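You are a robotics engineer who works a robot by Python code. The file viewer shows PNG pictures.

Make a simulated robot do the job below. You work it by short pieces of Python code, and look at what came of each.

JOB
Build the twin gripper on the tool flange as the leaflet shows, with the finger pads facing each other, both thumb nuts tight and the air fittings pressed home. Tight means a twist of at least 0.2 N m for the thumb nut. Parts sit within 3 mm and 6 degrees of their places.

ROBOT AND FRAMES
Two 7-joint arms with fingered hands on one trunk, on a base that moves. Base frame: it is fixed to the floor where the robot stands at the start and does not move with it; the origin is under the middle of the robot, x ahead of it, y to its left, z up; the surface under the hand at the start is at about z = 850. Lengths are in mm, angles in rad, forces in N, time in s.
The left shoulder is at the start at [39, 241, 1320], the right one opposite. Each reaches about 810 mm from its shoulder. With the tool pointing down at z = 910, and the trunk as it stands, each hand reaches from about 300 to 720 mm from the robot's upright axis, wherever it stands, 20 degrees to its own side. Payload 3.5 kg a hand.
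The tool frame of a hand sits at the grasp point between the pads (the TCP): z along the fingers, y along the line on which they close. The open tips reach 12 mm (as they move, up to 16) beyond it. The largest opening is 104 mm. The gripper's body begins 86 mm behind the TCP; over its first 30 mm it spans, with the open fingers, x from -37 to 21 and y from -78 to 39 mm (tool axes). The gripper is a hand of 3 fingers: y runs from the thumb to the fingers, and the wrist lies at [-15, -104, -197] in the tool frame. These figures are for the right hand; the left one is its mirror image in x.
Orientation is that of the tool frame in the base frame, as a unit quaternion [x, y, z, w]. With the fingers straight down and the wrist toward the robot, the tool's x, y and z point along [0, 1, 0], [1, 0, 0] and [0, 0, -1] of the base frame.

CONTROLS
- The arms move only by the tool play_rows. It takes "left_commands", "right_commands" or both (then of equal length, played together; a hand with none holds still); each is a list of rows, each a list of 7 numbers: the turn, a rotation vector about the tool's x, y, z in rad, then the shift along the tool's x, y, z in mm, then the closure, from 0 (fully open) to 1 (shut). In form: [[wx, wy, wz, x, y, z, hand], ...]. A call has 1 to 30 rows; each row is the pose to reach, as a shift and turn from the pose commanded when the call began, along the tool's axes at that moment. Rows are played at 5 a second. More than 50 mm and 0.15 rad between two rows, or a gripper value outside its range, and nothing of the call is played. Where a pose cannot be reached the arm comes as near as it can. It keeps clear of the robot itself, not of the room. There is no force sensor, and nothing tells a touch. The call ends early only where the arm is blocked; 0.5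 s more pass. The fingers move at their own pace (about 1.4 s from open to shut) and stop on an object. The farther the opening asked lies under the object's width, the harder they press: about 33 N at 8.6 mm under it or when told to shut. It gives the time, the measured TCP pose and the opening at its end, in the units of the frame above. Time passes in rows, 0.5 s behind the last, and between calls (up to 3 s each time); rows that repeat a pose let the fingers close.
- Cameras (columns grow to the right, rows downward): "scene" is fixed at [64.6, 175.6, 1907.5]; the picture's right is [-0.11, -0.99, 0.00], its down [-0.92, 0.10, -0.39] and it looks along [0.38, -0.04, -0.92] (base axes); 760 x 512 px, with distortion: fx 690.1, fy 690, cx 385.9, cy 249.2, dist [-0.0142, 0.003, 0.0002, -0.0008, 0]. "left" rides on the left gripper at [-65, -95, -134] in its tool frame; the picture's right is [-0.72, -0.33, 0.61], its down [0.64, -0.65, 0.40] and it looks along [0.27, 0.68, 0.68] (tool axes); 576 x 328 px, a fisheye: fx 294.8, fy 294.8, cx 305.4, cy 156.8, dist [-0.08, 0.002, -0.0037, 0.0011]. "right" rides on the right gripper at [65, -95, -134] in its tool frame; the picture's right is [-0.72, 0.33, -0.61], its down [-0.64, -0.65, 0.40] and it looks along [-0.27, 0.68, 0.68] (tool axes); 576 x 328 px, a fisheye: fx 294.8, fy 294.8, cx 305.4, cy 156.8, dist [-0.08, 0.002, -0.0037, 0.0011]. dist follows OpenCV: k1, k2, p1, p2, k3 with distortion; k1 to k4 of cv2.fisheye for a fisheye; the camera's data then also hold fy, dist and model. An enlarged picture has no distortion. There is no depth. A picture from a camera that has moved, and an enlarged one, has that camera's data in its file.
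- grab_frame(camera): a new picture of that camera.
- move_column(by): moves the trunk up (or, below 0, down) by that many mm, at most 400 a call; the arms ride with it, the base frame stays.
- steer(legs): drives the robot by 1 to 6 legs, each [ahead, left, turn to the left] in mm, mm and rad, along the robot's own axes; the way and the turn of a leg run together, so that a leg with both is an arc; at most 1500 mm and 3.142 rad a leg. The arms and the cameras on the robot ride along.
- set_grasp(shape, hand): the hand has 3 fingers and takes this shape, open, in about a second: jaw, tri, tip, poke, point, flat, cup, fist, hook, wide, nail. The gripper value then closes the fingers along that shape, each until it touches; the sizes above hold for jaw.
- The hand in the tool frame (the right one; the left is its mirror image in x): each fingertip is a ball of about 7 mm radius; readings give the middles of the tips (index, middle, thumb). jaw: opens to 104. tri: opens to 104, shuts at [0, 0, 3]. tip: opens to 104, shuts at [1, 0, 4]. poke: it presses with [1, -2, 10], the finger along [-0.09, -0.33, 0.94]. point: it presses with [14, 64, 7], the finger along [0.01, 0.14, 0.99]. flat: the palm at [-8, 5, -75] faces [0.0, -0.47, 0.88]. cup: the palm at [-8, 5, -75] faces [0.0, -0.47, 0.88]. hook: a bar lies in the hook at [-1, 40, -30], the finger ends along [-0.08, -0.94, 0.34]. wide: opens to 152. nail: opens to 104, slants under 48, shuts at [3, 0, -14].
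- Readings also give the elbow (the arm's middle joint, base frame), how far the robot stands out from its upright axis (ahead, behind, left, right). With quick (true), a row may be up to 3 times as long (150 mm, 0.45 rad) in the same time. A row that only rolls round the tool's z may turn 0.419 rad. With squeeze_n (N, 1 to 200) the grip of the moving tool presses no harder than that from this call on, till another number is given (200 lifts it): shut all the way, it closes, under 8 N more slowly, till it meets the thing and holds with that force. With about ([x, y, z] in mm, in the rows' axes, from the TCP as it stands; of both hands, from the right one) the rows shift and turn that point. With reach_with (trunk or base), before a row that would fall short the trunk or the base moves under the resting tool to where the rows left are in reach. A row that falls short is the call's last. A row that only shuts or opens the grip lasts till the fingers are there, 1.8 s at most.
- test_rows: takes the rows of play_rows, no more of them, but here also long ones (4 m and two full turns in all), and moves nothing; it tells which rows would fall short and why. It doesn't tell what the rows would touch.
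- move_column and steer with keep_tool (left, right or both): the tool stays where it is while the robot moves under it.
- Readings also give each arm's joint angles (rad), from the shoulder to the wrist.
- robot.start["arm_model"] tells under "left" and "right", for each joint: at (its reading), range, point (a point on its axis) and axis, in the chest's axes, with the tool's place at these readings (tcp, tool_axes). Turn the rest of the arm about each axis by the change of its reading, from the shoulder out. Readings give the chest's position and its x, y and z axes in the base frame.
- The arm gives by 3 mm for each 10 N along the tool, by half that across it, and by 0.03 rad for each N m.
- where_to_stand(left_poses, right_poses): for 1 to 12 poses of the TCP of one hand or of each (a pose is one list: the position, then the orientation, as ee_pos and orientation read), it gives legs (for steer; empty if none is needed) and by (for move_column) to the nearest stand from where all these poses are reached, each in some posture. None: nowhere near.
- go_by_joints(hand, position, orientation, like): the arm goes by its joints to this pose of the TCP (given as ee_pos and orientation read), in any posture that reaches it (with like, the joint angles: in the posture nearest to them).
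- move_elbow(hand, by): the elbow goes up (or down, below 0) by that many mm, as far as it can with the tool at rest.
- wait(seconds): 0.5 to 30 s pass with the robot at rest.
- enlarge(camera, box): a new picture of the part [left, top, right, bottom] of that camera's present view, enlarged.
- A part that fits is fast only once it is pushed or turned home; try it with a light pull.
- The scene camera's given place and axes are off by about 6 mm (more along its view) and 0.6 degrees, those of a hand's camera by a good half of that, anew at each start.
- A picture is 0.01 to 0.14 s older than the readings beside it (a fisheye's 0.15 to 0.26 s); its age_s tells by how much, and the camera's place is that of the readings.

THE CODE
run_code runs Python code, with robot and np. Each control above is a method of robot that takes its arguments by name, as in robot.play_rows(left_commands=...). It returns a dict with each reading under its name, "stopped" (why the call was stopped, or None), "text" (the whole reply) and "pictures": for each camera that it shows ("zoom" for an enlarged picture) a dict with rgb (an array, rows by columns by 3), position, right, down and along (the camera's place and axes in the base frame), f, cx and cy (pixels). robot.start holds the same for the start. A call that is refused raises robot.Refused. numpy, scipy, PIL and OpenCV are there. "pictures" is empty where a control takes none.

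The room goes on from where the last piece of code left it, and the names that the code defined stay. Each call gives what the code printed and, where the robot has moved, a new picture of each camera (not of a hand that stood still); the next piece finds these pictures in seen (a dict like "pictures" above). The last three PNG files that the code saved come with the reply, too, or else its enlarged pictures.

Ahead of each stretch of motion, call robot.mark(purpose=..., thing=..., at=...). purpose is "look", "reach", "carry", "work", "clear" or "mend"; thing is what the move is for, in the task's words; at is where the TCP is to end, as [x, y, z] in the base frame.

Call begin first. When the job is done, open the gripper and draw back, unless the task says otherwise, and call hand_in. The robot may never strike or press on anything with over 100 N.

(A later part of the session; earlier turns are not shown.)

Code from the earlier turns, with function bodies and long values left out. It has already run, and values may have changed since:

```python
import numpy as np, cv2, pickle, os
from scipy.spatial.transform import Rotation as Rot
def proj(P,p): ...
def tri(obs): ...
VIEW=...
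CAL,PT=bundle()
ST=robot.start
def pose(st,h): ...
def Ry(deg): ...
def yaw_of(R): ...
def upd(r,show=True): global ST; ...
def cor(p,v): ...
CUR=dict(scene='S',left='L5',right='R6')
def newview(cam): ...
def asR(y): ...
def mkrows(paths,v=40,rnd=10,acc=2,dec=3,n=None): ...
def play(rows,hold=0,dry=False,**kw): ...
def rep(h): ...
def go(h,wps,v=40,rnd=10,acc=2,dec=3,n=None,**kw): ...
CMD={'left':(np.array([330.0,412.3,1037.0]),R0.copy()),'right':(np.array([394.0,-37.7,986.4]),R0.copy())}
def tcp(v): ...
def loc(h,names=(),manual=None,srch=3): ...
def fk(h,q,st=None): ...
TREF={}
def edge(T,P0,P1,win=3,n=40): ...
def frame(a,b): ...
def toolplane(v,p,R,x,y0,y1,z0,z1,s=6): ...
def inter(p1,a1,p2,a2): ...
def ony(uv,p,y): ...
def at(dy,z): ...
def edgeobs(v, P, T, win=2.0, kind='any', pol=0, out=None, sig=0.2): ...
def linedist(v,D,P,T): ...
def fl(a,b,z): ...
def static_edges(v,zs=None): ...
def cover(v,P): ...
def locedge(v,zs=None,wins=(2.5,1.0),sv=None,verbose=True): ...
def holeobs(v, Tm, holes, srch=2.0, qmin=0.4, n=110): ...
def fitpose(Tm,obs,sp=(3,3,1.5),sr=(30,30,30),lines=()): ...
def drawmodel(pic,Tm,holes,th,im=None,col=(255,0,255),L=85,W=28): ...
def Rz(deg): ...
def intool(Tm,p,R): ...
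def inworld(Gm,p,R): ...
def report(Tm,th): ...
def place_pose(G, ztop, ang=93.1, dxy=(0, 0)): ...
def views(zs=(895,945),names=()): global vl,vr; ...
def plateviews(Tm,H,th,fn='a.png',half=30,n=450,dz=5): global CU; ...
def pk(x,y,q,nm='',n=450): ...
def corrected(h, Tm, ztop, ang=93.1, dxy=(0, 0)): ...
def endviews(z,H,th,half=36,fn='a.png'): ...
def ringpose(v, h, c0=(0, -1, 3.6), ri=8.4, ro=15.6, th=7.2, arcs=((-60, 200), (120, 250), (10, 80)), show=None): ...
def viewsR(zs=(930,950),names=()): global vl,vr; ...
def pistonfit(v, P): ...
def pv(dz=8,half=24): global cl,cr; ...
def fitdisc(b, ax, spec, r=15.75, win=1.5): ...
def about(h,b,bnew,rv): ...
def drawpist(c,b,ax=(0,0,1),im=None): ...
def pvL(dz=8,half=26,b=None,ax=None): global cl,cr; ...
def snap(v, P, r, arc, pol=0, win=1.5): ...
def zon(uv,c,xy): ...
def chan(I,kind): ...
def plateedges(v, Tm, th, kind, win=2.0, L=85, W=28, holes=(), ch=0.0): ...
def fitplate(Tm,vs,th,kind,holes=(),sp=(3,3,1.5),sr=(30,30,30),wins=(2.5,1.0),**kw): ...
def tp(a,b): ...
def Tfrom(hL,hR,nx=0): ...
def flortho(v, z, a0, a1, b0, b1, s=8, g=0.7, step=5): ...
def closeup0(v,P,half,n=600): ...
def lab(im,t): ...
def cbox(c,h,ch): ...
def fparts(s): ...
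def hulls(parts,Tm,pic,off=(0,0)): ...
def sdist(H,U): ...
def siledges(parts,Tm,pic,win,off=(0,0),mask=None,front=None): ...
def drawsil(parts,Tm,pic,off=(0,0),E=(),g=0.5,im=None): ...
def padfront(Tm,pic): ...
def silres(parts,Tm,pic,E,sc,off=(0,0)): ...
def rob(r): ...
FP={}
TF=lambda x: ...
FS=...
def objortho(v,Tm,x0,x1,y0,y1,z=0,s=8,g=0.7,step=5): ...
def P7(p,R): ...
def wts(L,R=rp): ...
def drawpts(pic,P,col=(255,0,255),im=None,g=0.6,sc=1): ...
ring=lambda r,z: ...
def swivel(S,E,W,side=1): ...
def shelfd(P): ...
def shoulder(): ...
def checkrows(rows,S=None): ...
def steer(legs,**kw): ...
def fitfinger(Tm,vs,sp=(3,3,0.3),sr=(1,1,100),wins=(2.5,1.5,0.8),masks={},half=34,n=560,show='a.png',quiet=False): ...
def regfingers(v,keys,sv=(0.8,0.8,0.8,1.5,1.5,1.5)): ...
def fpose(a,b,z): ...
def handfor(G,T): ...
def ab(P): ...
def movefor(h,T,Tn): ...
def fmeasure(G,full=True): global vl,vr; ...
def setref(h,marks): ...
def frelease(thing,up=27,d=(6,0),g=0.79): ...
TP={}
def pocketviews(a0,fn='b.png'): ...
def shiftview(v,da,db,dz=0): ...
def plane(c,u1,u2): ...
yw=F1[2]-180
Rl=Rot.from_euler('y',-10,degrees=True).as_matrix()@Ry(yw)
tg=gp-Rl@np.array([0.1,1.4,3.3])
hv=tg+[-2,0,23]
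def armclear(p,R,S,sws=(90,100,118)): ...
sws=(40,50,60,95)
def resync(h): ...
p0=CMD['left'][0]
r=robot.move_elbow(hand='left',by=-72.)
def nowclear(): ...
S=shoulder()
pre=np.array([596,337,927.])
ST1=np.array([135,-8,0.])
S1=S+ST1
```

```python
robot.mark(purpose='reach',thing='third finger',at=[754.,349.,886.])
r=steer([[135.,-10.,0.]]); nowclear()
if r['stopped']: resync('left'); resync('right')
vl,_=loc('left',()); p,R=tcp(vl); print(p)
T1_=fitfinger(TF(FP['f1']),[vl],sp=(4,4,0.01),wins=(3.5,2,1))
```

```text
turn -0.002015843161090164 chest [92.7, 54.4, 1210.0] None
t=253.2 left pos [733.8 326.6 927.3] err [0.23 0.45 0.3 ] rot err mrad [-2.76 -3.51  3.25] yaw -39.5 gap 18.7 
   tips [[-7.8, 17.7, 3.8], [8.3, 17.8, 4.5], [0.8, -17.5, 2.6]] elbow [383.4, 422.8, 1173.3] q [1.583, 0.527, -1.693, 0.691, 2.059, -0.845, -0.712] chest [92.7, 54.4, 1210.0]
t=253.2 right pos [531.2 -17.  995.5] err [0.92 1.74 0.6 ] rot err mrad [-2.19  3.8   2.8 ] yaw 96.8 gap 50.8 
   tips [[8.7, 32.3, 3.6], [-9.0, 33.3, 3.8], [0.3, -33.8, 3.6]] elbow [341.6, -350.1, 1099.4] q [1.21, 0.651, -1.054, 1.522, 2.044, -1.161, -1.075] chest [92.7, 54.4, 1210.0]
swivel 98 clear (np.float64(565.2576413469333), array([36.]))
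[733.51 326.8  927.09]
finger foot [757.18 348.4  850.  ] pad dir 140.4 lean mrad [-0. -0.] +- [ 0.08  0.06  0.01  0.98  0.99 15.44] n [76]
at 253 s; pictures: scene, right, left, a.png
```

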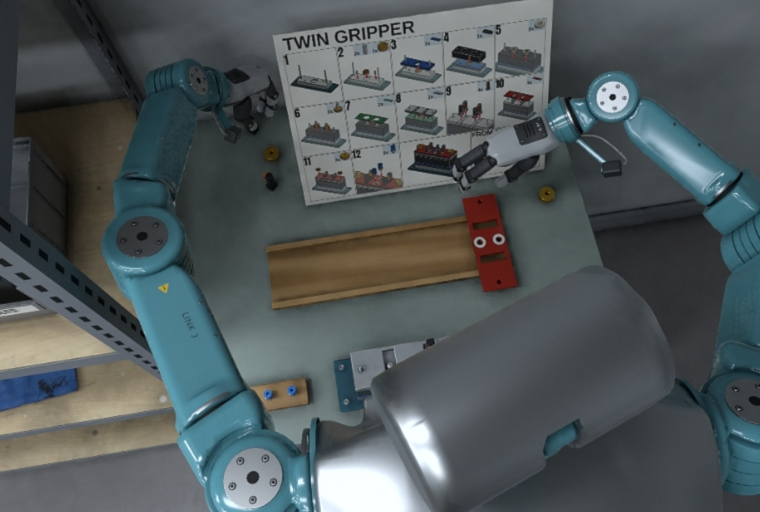

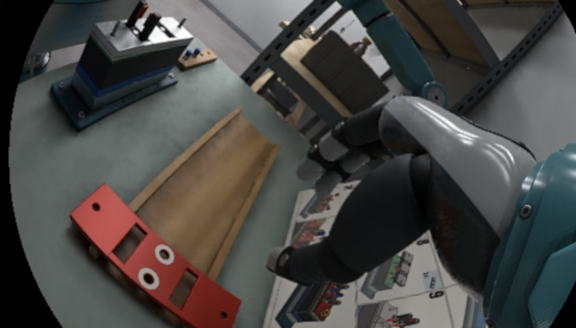

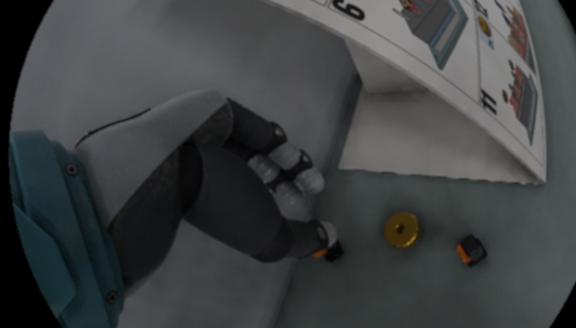

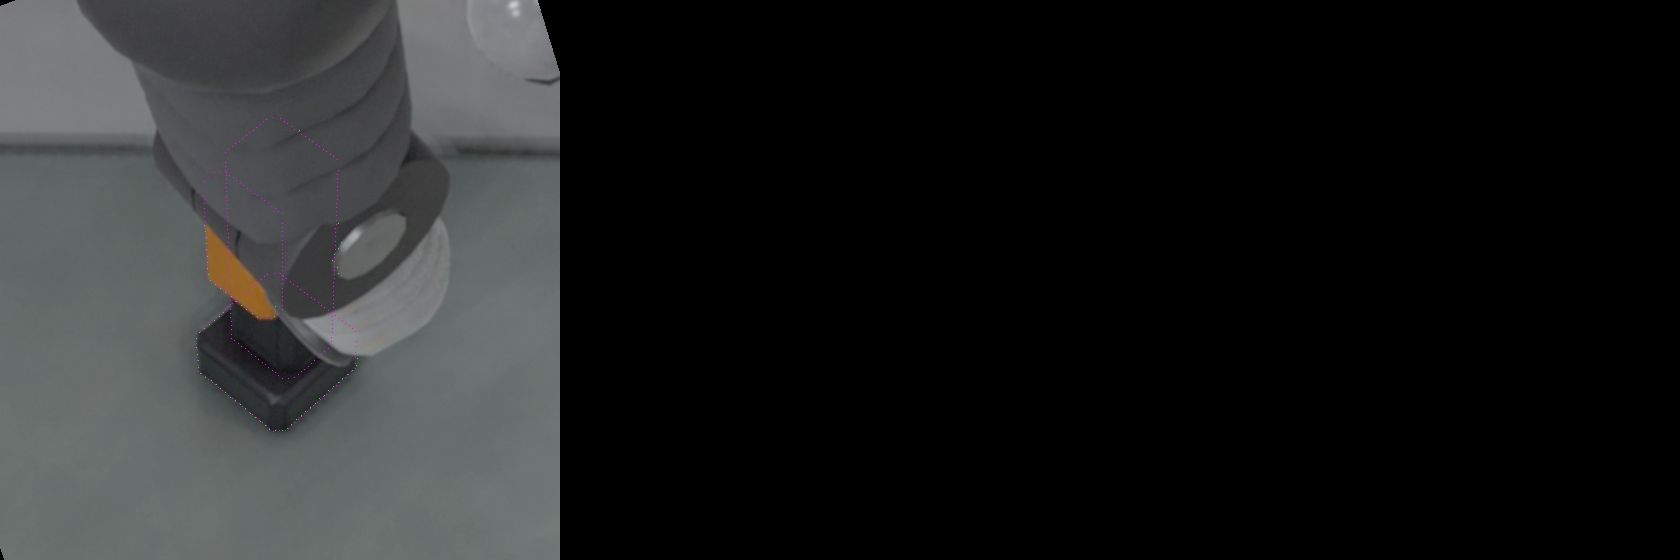

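```python
p,R=regfingers(vl,('f1','f2')); off=CMD['left'][0]-p; dRc=CMD['left'][1]@R.T
S=shoulder(); print(armclear(hv,Rl,S),armclear(tg,Rl,S))
Rlc=dRc@Rl
go('left',[(hv+off+[0,0,0.5],Rlc,0.8)],v=14,acc=1.5,dec=2,hold=1); nowclear()
vl,_=loc('left',()); p,R=regfingers(vl,('f1','f2'))
T1_=fitfinger(TF(FP['f1']),[vl],sp=(3,3,0.01)); gpt=T1_[0]+[0,0,32.5]; print('grip point in tool',R.T@(gpt-p),'world target tcp',gpt-R@[0.1,1.4,3.3]-p)
```

```text
finger foot [757.19 348.4  850.  ] pad dir 140.5 lean mrad [-0. -0.] +- [ 0.08  0.06  0.01  0.98  0.99 15.54] n [74]
finger foot [640.18 320.38 850.  ] pad dir 47.5 lean mrad [0. 0.] +- [ 0.07  0.06  0.01  0.97  0.97 13.52] n [82]
e [-1.47 -0.37  0.44 -0.2   0.63 -0.43] rms 0.57 tcp [731.95 326.36 927.46] tcp-cmd [-1.63  0.2   0.46]
(np.float64(563.0205410340369), array([20., 20., 27.])) (np.float64(570.1285680023545), array([34., 35., 40.]))
t=255.0 left pos [752.8 347.8 909.1] err [-1.22 -0.7   0.51] rot err mrad [-1.22 -2.03  0.94] yaw -40.0 gap 18.7 
   tips [[-7.8, 17.7, 3.8], [8.3, 17.8, 4.5], [0.8, -17.5, 2.6]] elbow [376.8, 436.4, 1152.6] q [1.489, 0.578, -1.597, 0.702, 2.072, -0.675, -0.887] chest [92.6, 54.3, 1210.1]
swivel 94 clear (np.float64(564.4699600137166), array([22.]))
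finger foot [757.65 349.07 850.  ] pad dir 141.0 lean mrad [ 0. -0.] +- [0.07 0.04 0.01 0.94 0.98 9.39] n [151]
finger foot [639.49 320.8  850.  ] pad dir 47.5 lean mrad [-0. -0.] +- [ 0.06  0.07  0.01  0.97  0.96 13.08] n [93]
e [-0.94 -0.9  -0.37 -0.45  0.63 -0.64] rms 0.25 tcp [752.74 349.07 908.91] tcp-cmd [-1.29  0.57  0.32]
finger foot [756.2  348.04 850.  ] pad dir 141.0 lean mrad [-0. -0.] +- [0.07 0.04 0.01 0.95 0.97 9.35] n [151]
grip point in tool [-1.56 -0.26 26.61] world target tcp [  1.76  -0.22 -23.36]
at 255 s; pictures: scene, left, a.png
```

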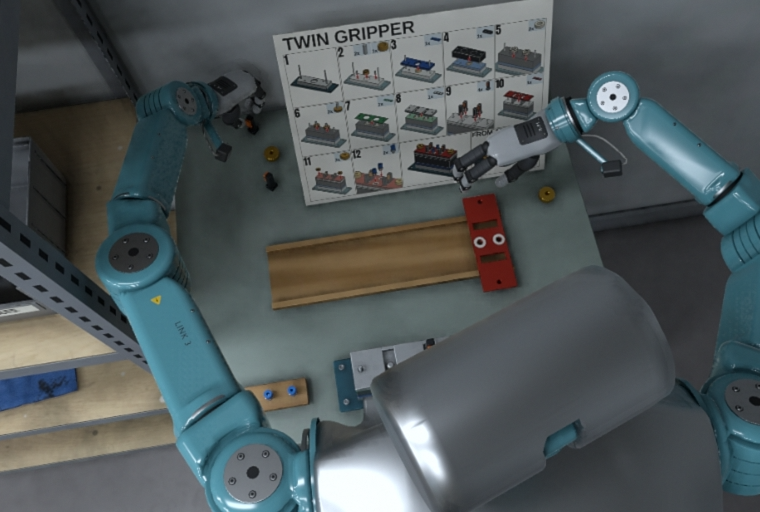

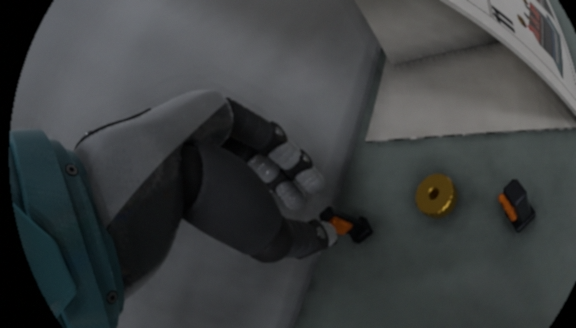

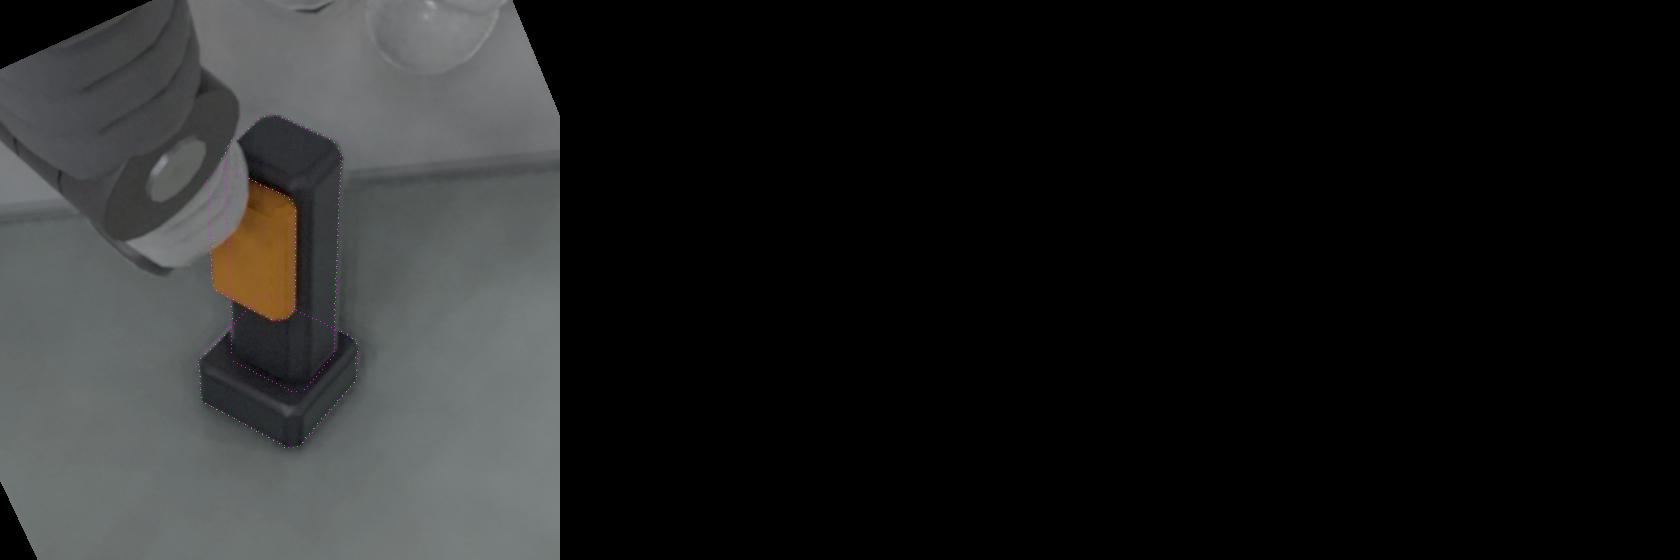

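```python
p0,Rc=CMD['left']
go('left',[(p0+[1.2,-0.2,-6],),(p0+[1.7,-0.2,-23.3],)],v=8,acc=1.5,dec=2,rnd=2,hold=1)
vl,_=loc('left',()); p,R=regfingers(vl,('f1','f2'))
T1_=fitfinger(TF(FP['f1']),[vl],sp=(3,3,0.01)); gpt=T1_[0]+[0,0,32.5]; print('grip point in tool',R.T@(gpt-p),'world target tcp',gpt-R@[0.1,1.4,3.3]-p)
```

```text
t=256.5 left pos [755.7 347.6 886.5] err [-0.02 -0.7   1.21] rot err mrad [-1.91 -0.3  -0.93] yaw -40.0 gap 18.7 
   tips [[-7.8, 17.7, 3.8], [8.3, 17.8, 4.5], [0.8, -17.5, 2.6]] elbow [382.5, 420.6, 1137.5] q [1.431, 0.52, -1.543, 0.592, 2.096, -0.679, -0.979] chest [92.6, 54.4, 1210.1]
finger foot [756.29 349.93 850.  ] pad dir 140.9 lean mrad [-0. -0.] +- [ 0.08  0.05  0.01  0.96  0.98 10.09] n [143]
finger foot [639.   321.95 850.  ] pad dir 47.3 lean mrad [-0.  0.] +- [0.05 0.05 0.01 0.96 0.95 9.47] n [134]
e [-0.64 -1.67  0.37 -0.78  0.13 -0.65] rms 0.29 tcp [755.07 347.86 886.13] tcp-cmd [-0.65 -0.44  0.84]
finger foot [756.03 348.04 850.  ] pad dir 140.9 lean mrad [ 0. -0.] +- [0.08 0.05 0.01 0.96 0.98 9.88] n [144]
grip point in tool [0.34 0.12 3.74] world target tcp [-0.74  1.   -0.58]
at 256 s; pictures: scene, left, a.png
```

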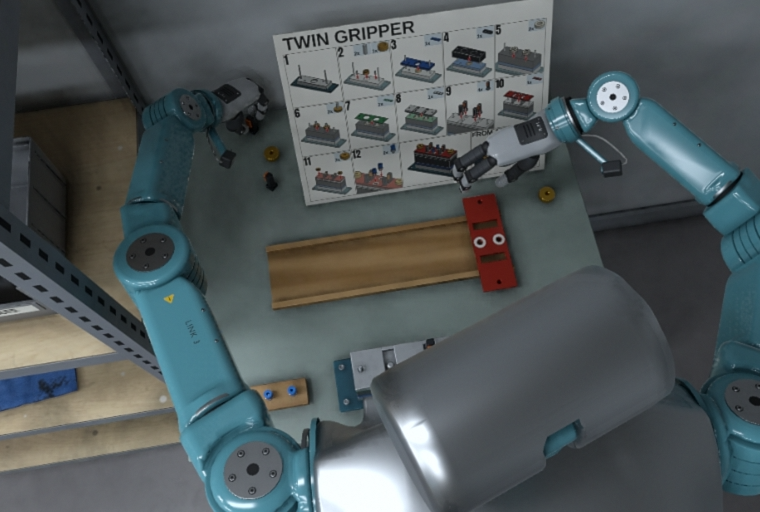

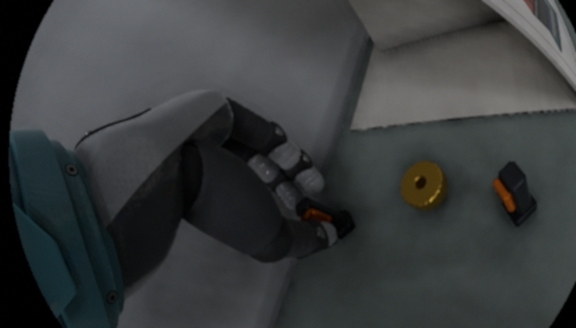

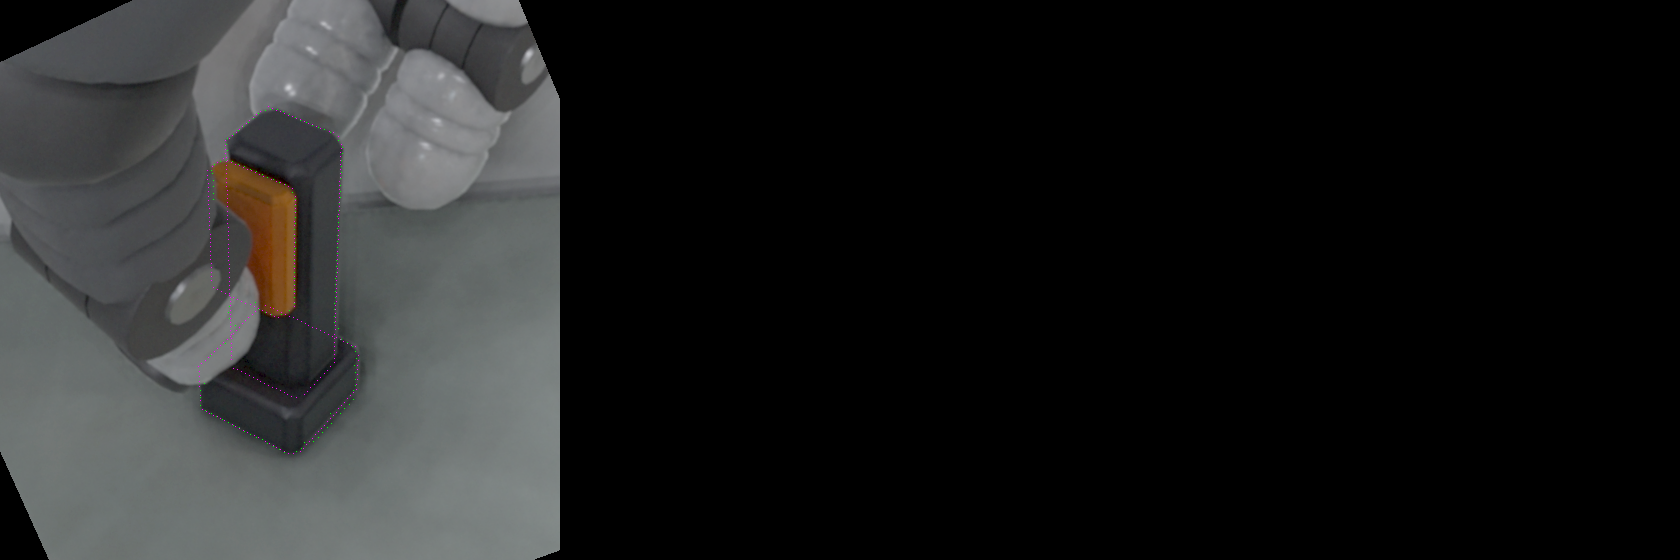

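```python
p0,Rc=CMD['left']; p0=p0+np.array([-0.8,1.0,-0.4]); g=0.94
play({'left':[(p0,Rc,0.8),(p0,Rc,g),(p0,Rc,g)]},squeeze_n=5)
robot.mark(purpose='carry',thing='third finger',at=[294.,152.,969.])
play({'left':[(p0+[0,0,1.5],Rc,g),(p0+[0,0,5],Rc,g),(p0+[-1,-1,11],Rc,g),(p0+[-2,-2,15],Rc,g)]},hold=1)
vl,_=loc('left',()); p,R=regfingers(vl,('f2',))
T_=(np.r_[FP['f1'][:2],850]+[-2,-2,15],Rz(140.9))
T1_=fitfinger(T_,[vl],sp=(3,3,0.7),sr=(80,80,150),wins=(3,2,1.2,0.8)); Gf=intool(T1_,p,R); print('in tool',Gf[0],'axis',Gf[1][:,2]*1000,'pad',Gf[1][:,0]*1000)
```

```text
t=257.8 left pos [755.  349.9 886.2] err [0.08 0.6  1.31] rot err mrad [-3.87 -1.08  0.71] yaw -40.0 gap 9.2 
   tips [[-9.9, 12.7, 4.0], [9.5, 11.8, 3.5], [0.1, -10.5, 2.5]] elbow [379.1, 421.6, 1137.2] q [1.431, 0.527, -1.545, 0.602, 2.094, -0.677, -0.974] chest [92.7, 54.4, 1210.1]
t=259.0 left pos [752.  347.3 900.7] err [-0.92  0.    0.81] rot err mrad [-3.87 -1.08  0.71] yaw -40.0 gap 9.1 
   tips [[-9.0, 12.3, 3.8], [9.5, 11.8, 3.5], [0.1, -10.5, 2.5]] elbow [377.7, 427.9, 1148.1] q [1.463, 0.567, -1.571, 0.688, 2.058, -0.67, -0.897] chest [92.7, 54.4, 1210.1]
finger foot [639.28 321.64 850.  ] pad dir 47.3 lean mrad [ 0. -0.] +- [ 0.06  0.07  0.01  0.98  0.96 12.86] n [94]
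e [-0.86 -1.34  0.2  -0.7   0.42 -0.25] rms 0.43 tcp [752.14 347.87 899.76] tcp-cmd [-0.78  0.57 -0.13]
finger foot [756.04 346.29 864.77] pad dir 141.6 lean mrad [-57. -20.] +- [0.52 0.07 0.47 3.02 6.57 9.25] n [132]
in tool [-2.66 -0.67 35.13] axis [  59.22  101.31 -993.09] pad [ -14.94 -994.64 -102.36]
at 259 s; pictures: scene, left, a.png
```

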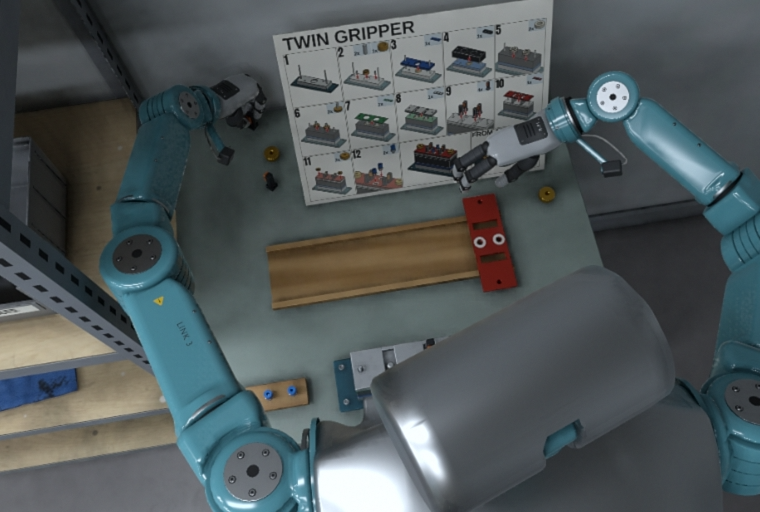

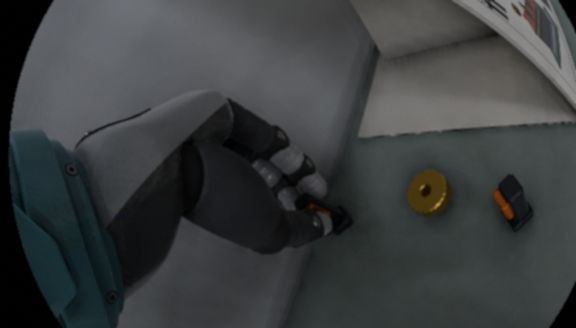

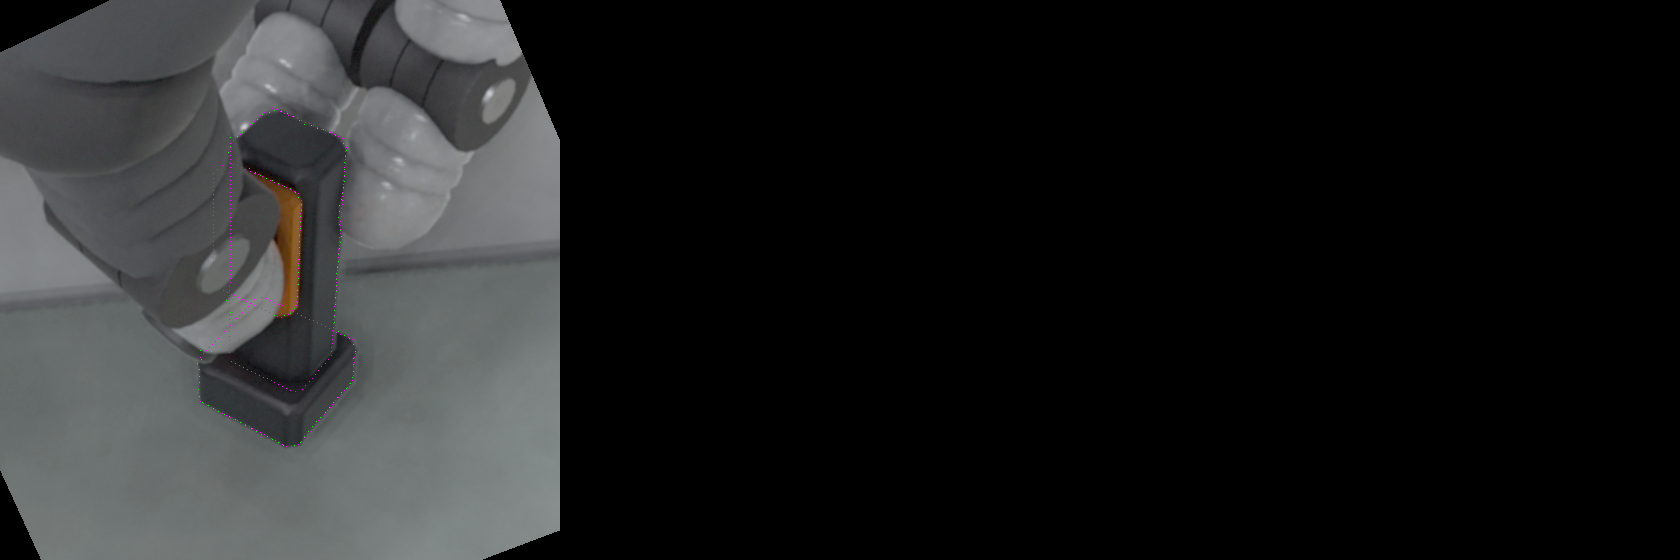

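```python
S=shoulder(); land=np.array([737,326,943.]); ST1=np.array([-132,8,0.]); Rland=Ry(yw)
rows=mkrows({'left':[((750,340,915),Rl),(land,Rland)]},v=16,rnd=6,acc=1.5,dec=2)['left']
print([float(armclear(p,R,S)[1].min()) for p,R,g in rows],[armclear(land+ST1*x,Rland,S+ST1*x)[1].min() for x in (0,.25,.5,.7,.85,1)],armclear(land,Rland,S))
```

```text
[22.0, 17.0, 19.0, 25.0, 32.0, 38.0, 40.0] [np.float64(40.0), np.float64(33.0), np.float64(22.0), np.float64(19.0), np.float64(17.0), np.float64(19.0)] (np.float64(567.1826090835182), array([40., 41., 47.]))
at 259 s; pictures: none, as the robot has not moved
```

```python
play({'left':rows}); nowclear()
r=steer([[-132.,8.,0.]]); nowclear()
if r['stopped']: resync('left'); resync('right')
vl,_=loc('left',()); p,R=tcp(vl)
T1_=fitfinger(inworld(Gf,p,R),[vl],sp=(3,3,0.7),sr=(80,80,150),wins=(3,2,1.2,0.8)); Gf=intool(T1_,p,R); print('in tool',Gf[0],'axis',Gf[1][:,2]*1000,'pad',Gf[1][:,0]*1000)
S=shoulder(); pp,RR=handfor(Gf,fpose(30,14.0,949.0)); pp=pp+[0.5,0,1.5]; print(pp,yaw_of(RR),armclear(pp,RR,S))
wps=[((600,270,960),-32),((520,190,985),-15),((390,155,995),RR),((325,154,992),RR),(pp,RR)]
rows=mkrows({'left':wps},v=42,rnd=16,acc=2,dec=4)['left']; print(len(rows),[float(armclear(p,R,S)[1].min()) for p,R,g in rows])
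play({'left':rows+[(pp+[0,0,-17],RR,0.94)]},dry=True)
```

```text
t=260.7 left pos [738.8 325.6 943. ] err [ 1.8 -0.4  0. ] rot err mrad [-2.76 -3.52  5.7 ] yaw -39.4 gap 9.1 
   tips [[-9.0, 12.3, 3.8], [9.5, 11.8, 3.5], [0.1, -10.5, 2.5]] elbow [389.7, 419.6, 1179.5] q [1.592, 0.518, -1.632, 0.672, 2.007, -0.887, -0.695] chest [92.7, 54.3, 1210.1]
swivel 94 clear (np.float64(566.5811947914333), array([39.]))
turn 0.0 chest [-36.3, 63.8, 1209.8] None
t=262.4 left pos [608.4 335.  943. ] err [ 0.38 -0.3   0.  ] rot err mrad [-5.52 -7.03  7.51] yaw -39.4 gap 8.6 
   tips [[-8.1, 12.1, 3.8], [9.0, 12.5, 3.3], [-0.5, -10.3, 3.8]] elbow [259.6, 427.9, 1179.4] q [1.592, 0.522, -1.634, 0.675, 2.007, -0.885, -0.693] chest [-36.3, 63.8, 1209.8]
t=262.4 right pos [403.8  -8.3 995. ] err [2.5  1.14 0.1 ] rot err mrad [-2.07  1.84  2.42] yaw 96.8 gap 50.8 
   tips [[8.7, 32.3, 3.6], [-9.0, 33.3, 3.8], [0.3, -33.8, 3.6]] elbow [212.5, -341.4, 1101.1] q [1.21, 0.651, -1.054, 1.522, 2.046, -1.161, -1.075] chest [-36.3, 63.8, 1209.8]
swivel 95 clear (np.float64(566.375503638816), array([15.]))
finger foot [606.6  332.04 906.85] pad dir 141.2 lean mrad [113.  -7.] +- [0.42 0.07 0.52 3.07 6.73 9.74] n [128]
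in tool [-3.01 -0.7  34.97] axis [  66.14   98.97 -992.89] pad [  -3.32 -995.04  -99.41]
[292.45 153.07 985.49] 2.5316311694415763 (np.float64(243.4375679986197), array([ 71.,  75., 103.]))
13 [17.0, 22.0, 28.0, 33.0, 45.0, 55.0, 60.0, 60.0, 62.0, 64.0, 67.0, 70.0, 71.0]
14 rows: every row is in reach
at 262 s; pictures: scene, right, left, a.png
```

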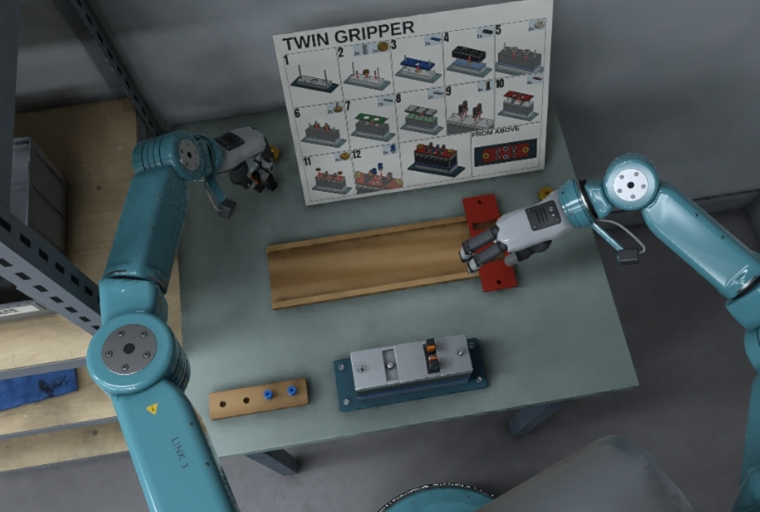

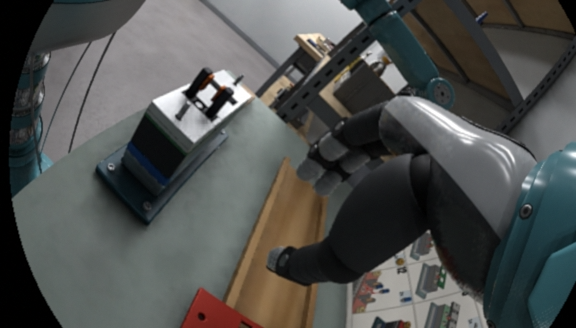

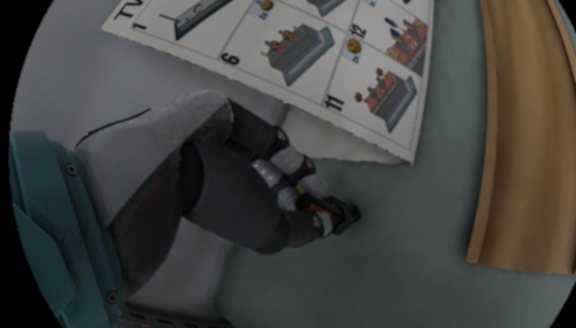

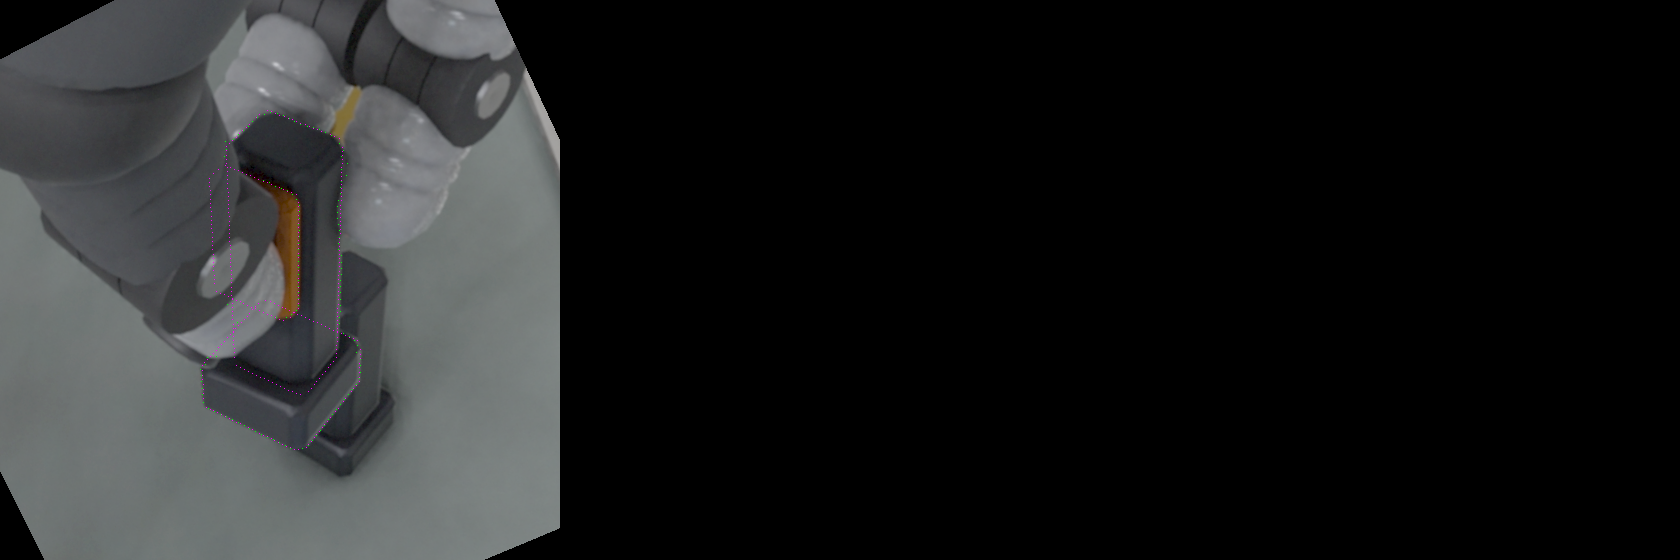

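```python
newview('scene')
X,res=tri([((273.5,35.5),cor(VIEW['S']['base'],'S')),((101,32),cor(VIEW[vl]['base'],vl))]); print('leaflet top left',X,res)
CMD['left']=(CMD['left'][0],Rot.from_rotvec([-0.003,-0.004,0.005]).as_matrix()@CMD['left'][1])
wps=[((592,270,968),-34),((520,195,988),-16),((390,155,995),RR),((325,154,992),RR),(pp,RR)]
rows=mkrows({'left':wps},v=42,rnd=16,acc=2,dec=4)['left']; cl_=[float(armclear(p,R,S)[1].min()) for p,R,g in rows]; print(cl_)
n_=np.cross(X-PT['leafL'],PT['leafR']-PT['leafL']); n_/=np.linalg.norm(n_); n_*=np.sign(n_[2])
print('leaflet clearance',[round(float(min((p+R@np.array(t)-X)@n_ for t in [(0,0,36),(-18,46,-30),(18,46,-30),(37,39,-90)]))) for p,R,g in rows])
assert min(cl_)>=15
play({'left':rows},hold=1)
vl,_=loc('left',()); locedge(vl,(947,957)); vr,_=loc('right',('scr3','scr4')); locedge(vr,(947,957)); setref('right',TREF['right'][1])
p,R=tcp(vl)
T1_=fitfinger(inworld(Gf,p,R),[vl],sp=(3,3,1),sr=(60,60,100),wins=(3,2,1.2,0.8),show=None); G1=intool(T1_,p,R); print('in tool',G1[0],'axis',G1[1][:,2]*1000,'pad',G1[1][:,0]*1000,ab(T1_[0]))
T1b=fitfinger(T1_,[vl,vr],sp=(3,3,3),sr=(60,60,100),wins=(2,1.2,0.8)); print(ab(T1b[0])); pocketviews(0)
```

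```text
leaflet top left [ 745.69  271.17 1110.35] [0.5 0.5]
[15.0, 18.0, 24.0, 30.0, 42.0, 53.0, 60.0, 60.0, 62.0, 64.0, 67.0, 70.0, 71.0]
leaflet clearance [8, 21, 41, 68, 98, 133, 170, 207, 242, 272, 292, 303, 307]
t=265.7 left pos [293.1 152.9 985.9] err [ 0.65 -0.17  0.41] rot err mrad [-2.14 -3.    1.9 ] yaw 2.5 gap 8.3 
   tips [[-8.1, 12.1, 3.8], [9.0, 12.5, 3.3], [-0.1, -11.2, 3.0]] elbow [265.1, 388.0, 1284.3] q [1.993, 0.365, -1.997, 2.477, 0.909, -1.639, 2.204] chest [-37.9, 63.6, 1213.6]
L156 e [-0.16 -0.23 -1.64 -1.53  1.67 -3.83] tcp [292.22 152.29 983.71] tcp-cmd [-0.23 -0.78 -1.78] rot [-3.74  0.39 -1.22]
     long1:1:0.28 short1:2:-0.20 long-1:10:0.07 short-1:10:-0.04 stud1:10:0.08 stud1:10:-0.70 stud-1:10:0.41 stud-1:10:-0.21
R157 e [-0.77 -0.81 -0.76  1.13 -0.19  3.01] tcp [401.98  -8.46 995.47] tcp-cmd [0.68 0.98 0.57] rot [-2.77 -1.43  3.58]
     long1:14:0.02 short1:4:0.22 long-1:8:-0.43 short-1:10:-0.01 stud1:9:0.84 stud1:10:-0.26 stud-1:10:0.38 stud-1:10:-0.06
finger foot [294.04 151.28 948.77] pad dir -178.7 lean mrad [27. 12.] +- [ 0.47  0.32  0.56  5.54  5.8  10.96] n [136]
in tool [-3.27 -1.68 34.8 ] axis [  73.21  125.83 -989.35] pad [  28.8  -991.86 -124.01] [ 28.81  13.21 948.77]
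finger foot [294.6  151.68 947.6 ] pad dir -179.4 lean mrad [44. 21.] +- [0.05 0.07 0.09 4.36 3.22 9.58] n [136, 98]
[ 29.18  13.8  947.6 ]
at 266 s; pictures: scene, left, a.png, b.png
```

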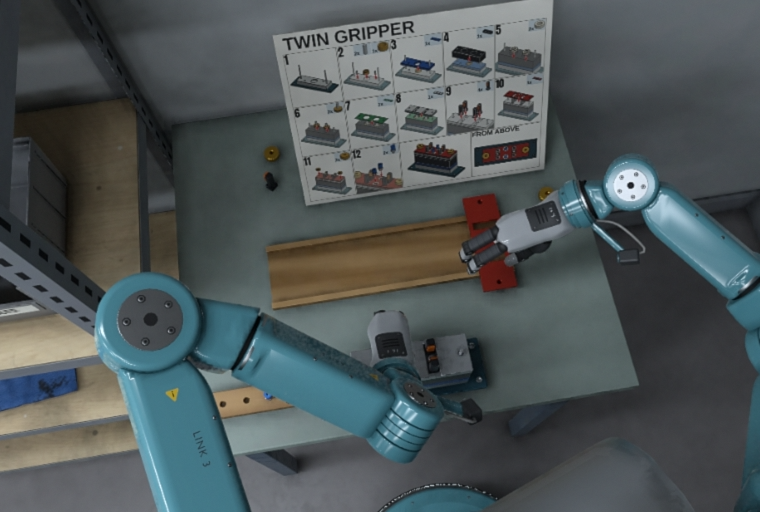

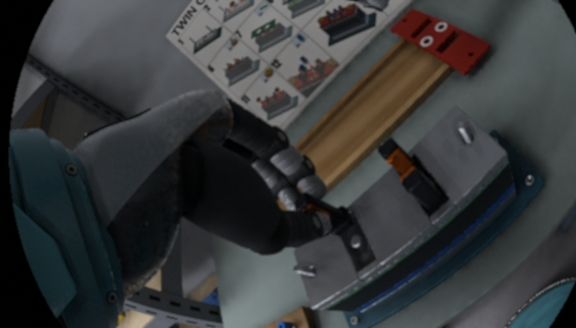

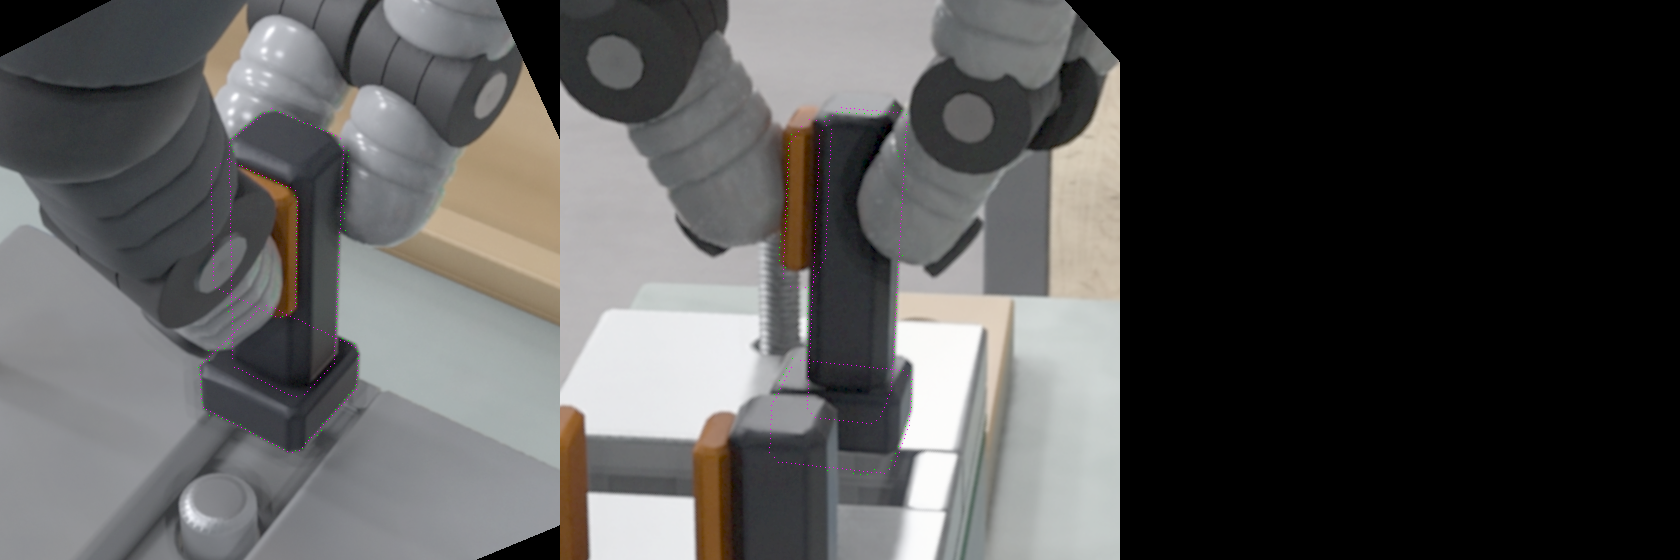

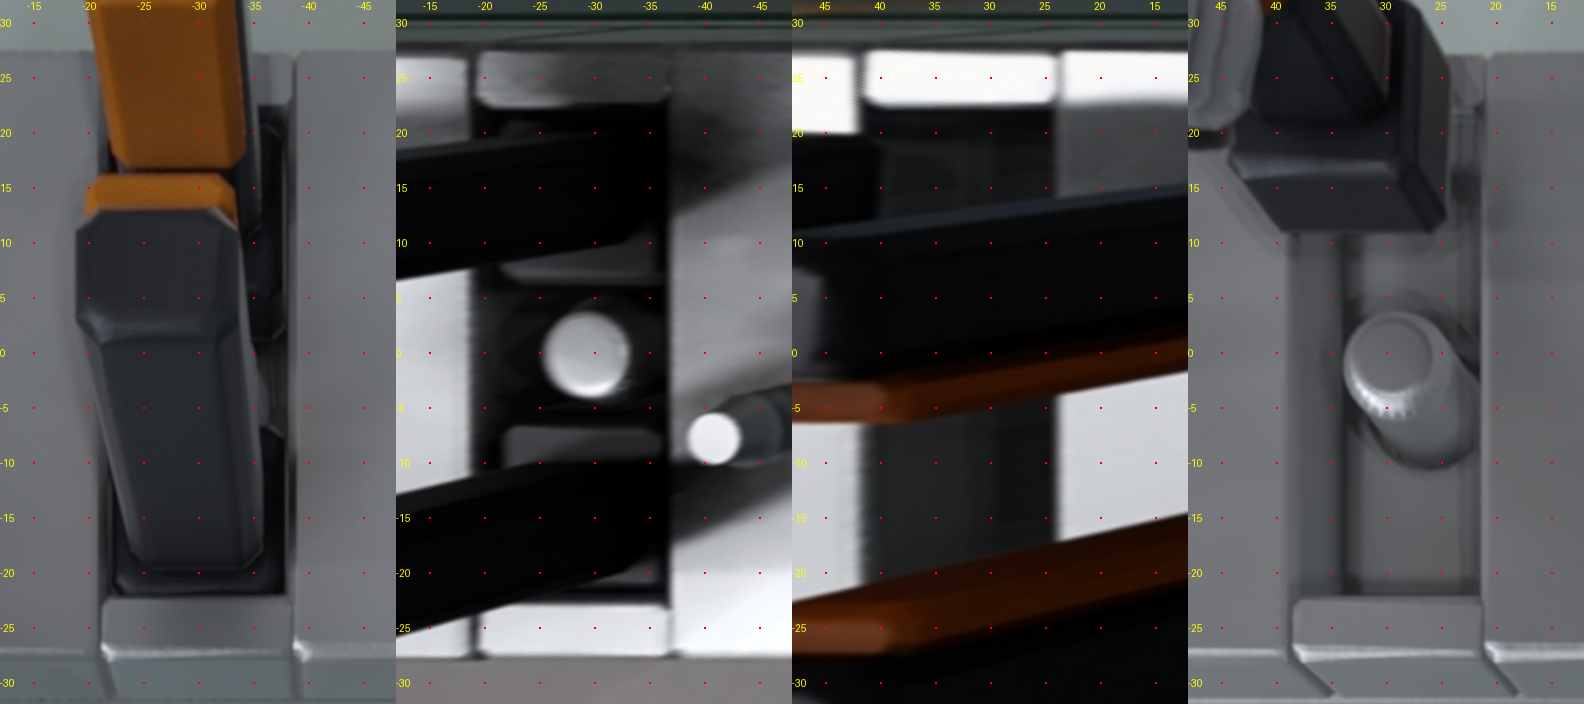

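```python
shiftview(vr,0,0,-1.15)
def occl(Ts,pad=2.0):
    def mk(c):
        Hs=[h for T in Ts for h in hulls(fparts(FS),T,c)]; sc=c['f']/np.linalg.norm(Ts[0][0]-c['position'])
        return lambda U: sdist(Hs,U).min(0)>pad*sc
    return mk
def tipmask(v,pad=1.5,extra=None):
    # leave out what the left hand's digits may hide
    p,R=tcp(CUR['left']); tp_=np.array(ST['left_fingertips']); P=[]
    for t in tp_:
        sg=np.sign(t[1]); P+=[p+R@(t+np.array([0,sg*0.62,-0.78])*k) for k in (0,4,8,12,17)]
    def mk(c):
        uv=proj(P,c); sc=c['f']/np.linalg.norm(p-c['position']); m2=extra(c) if extra else (lambda U:True)
        return lambda U:(np.linalg.norm(U[:,None]-uv[None],axis=2).min(1)>(7+pad)*sc)&m2(U)
    return mk
TP['Rn']=fpose(-29.9,-13.4,933.3); TP['Rf']=fpose(-30,14.3,933.3)
MK={vr:occl([TP['Rn'],TP['Rf']])}
T1b=fitfinger(T1_,[vl,vr],sp=(3,3,3),sr=(60,60,100),wins=(2,1.2,0.8),masks=MK,n=660); print(ab(T1b[0])); pocketviews(0)
```

```text
finger foot [294.64 151.7  948.26] pad dir -179.7 lean mrad [25.  8.] +- [0.05 0.06 0.09 3.99 3.16 9.18] n [138, 96]
[ 29.19  13.84 948.26]
at 266 s; pictures: a.png, b.png
```

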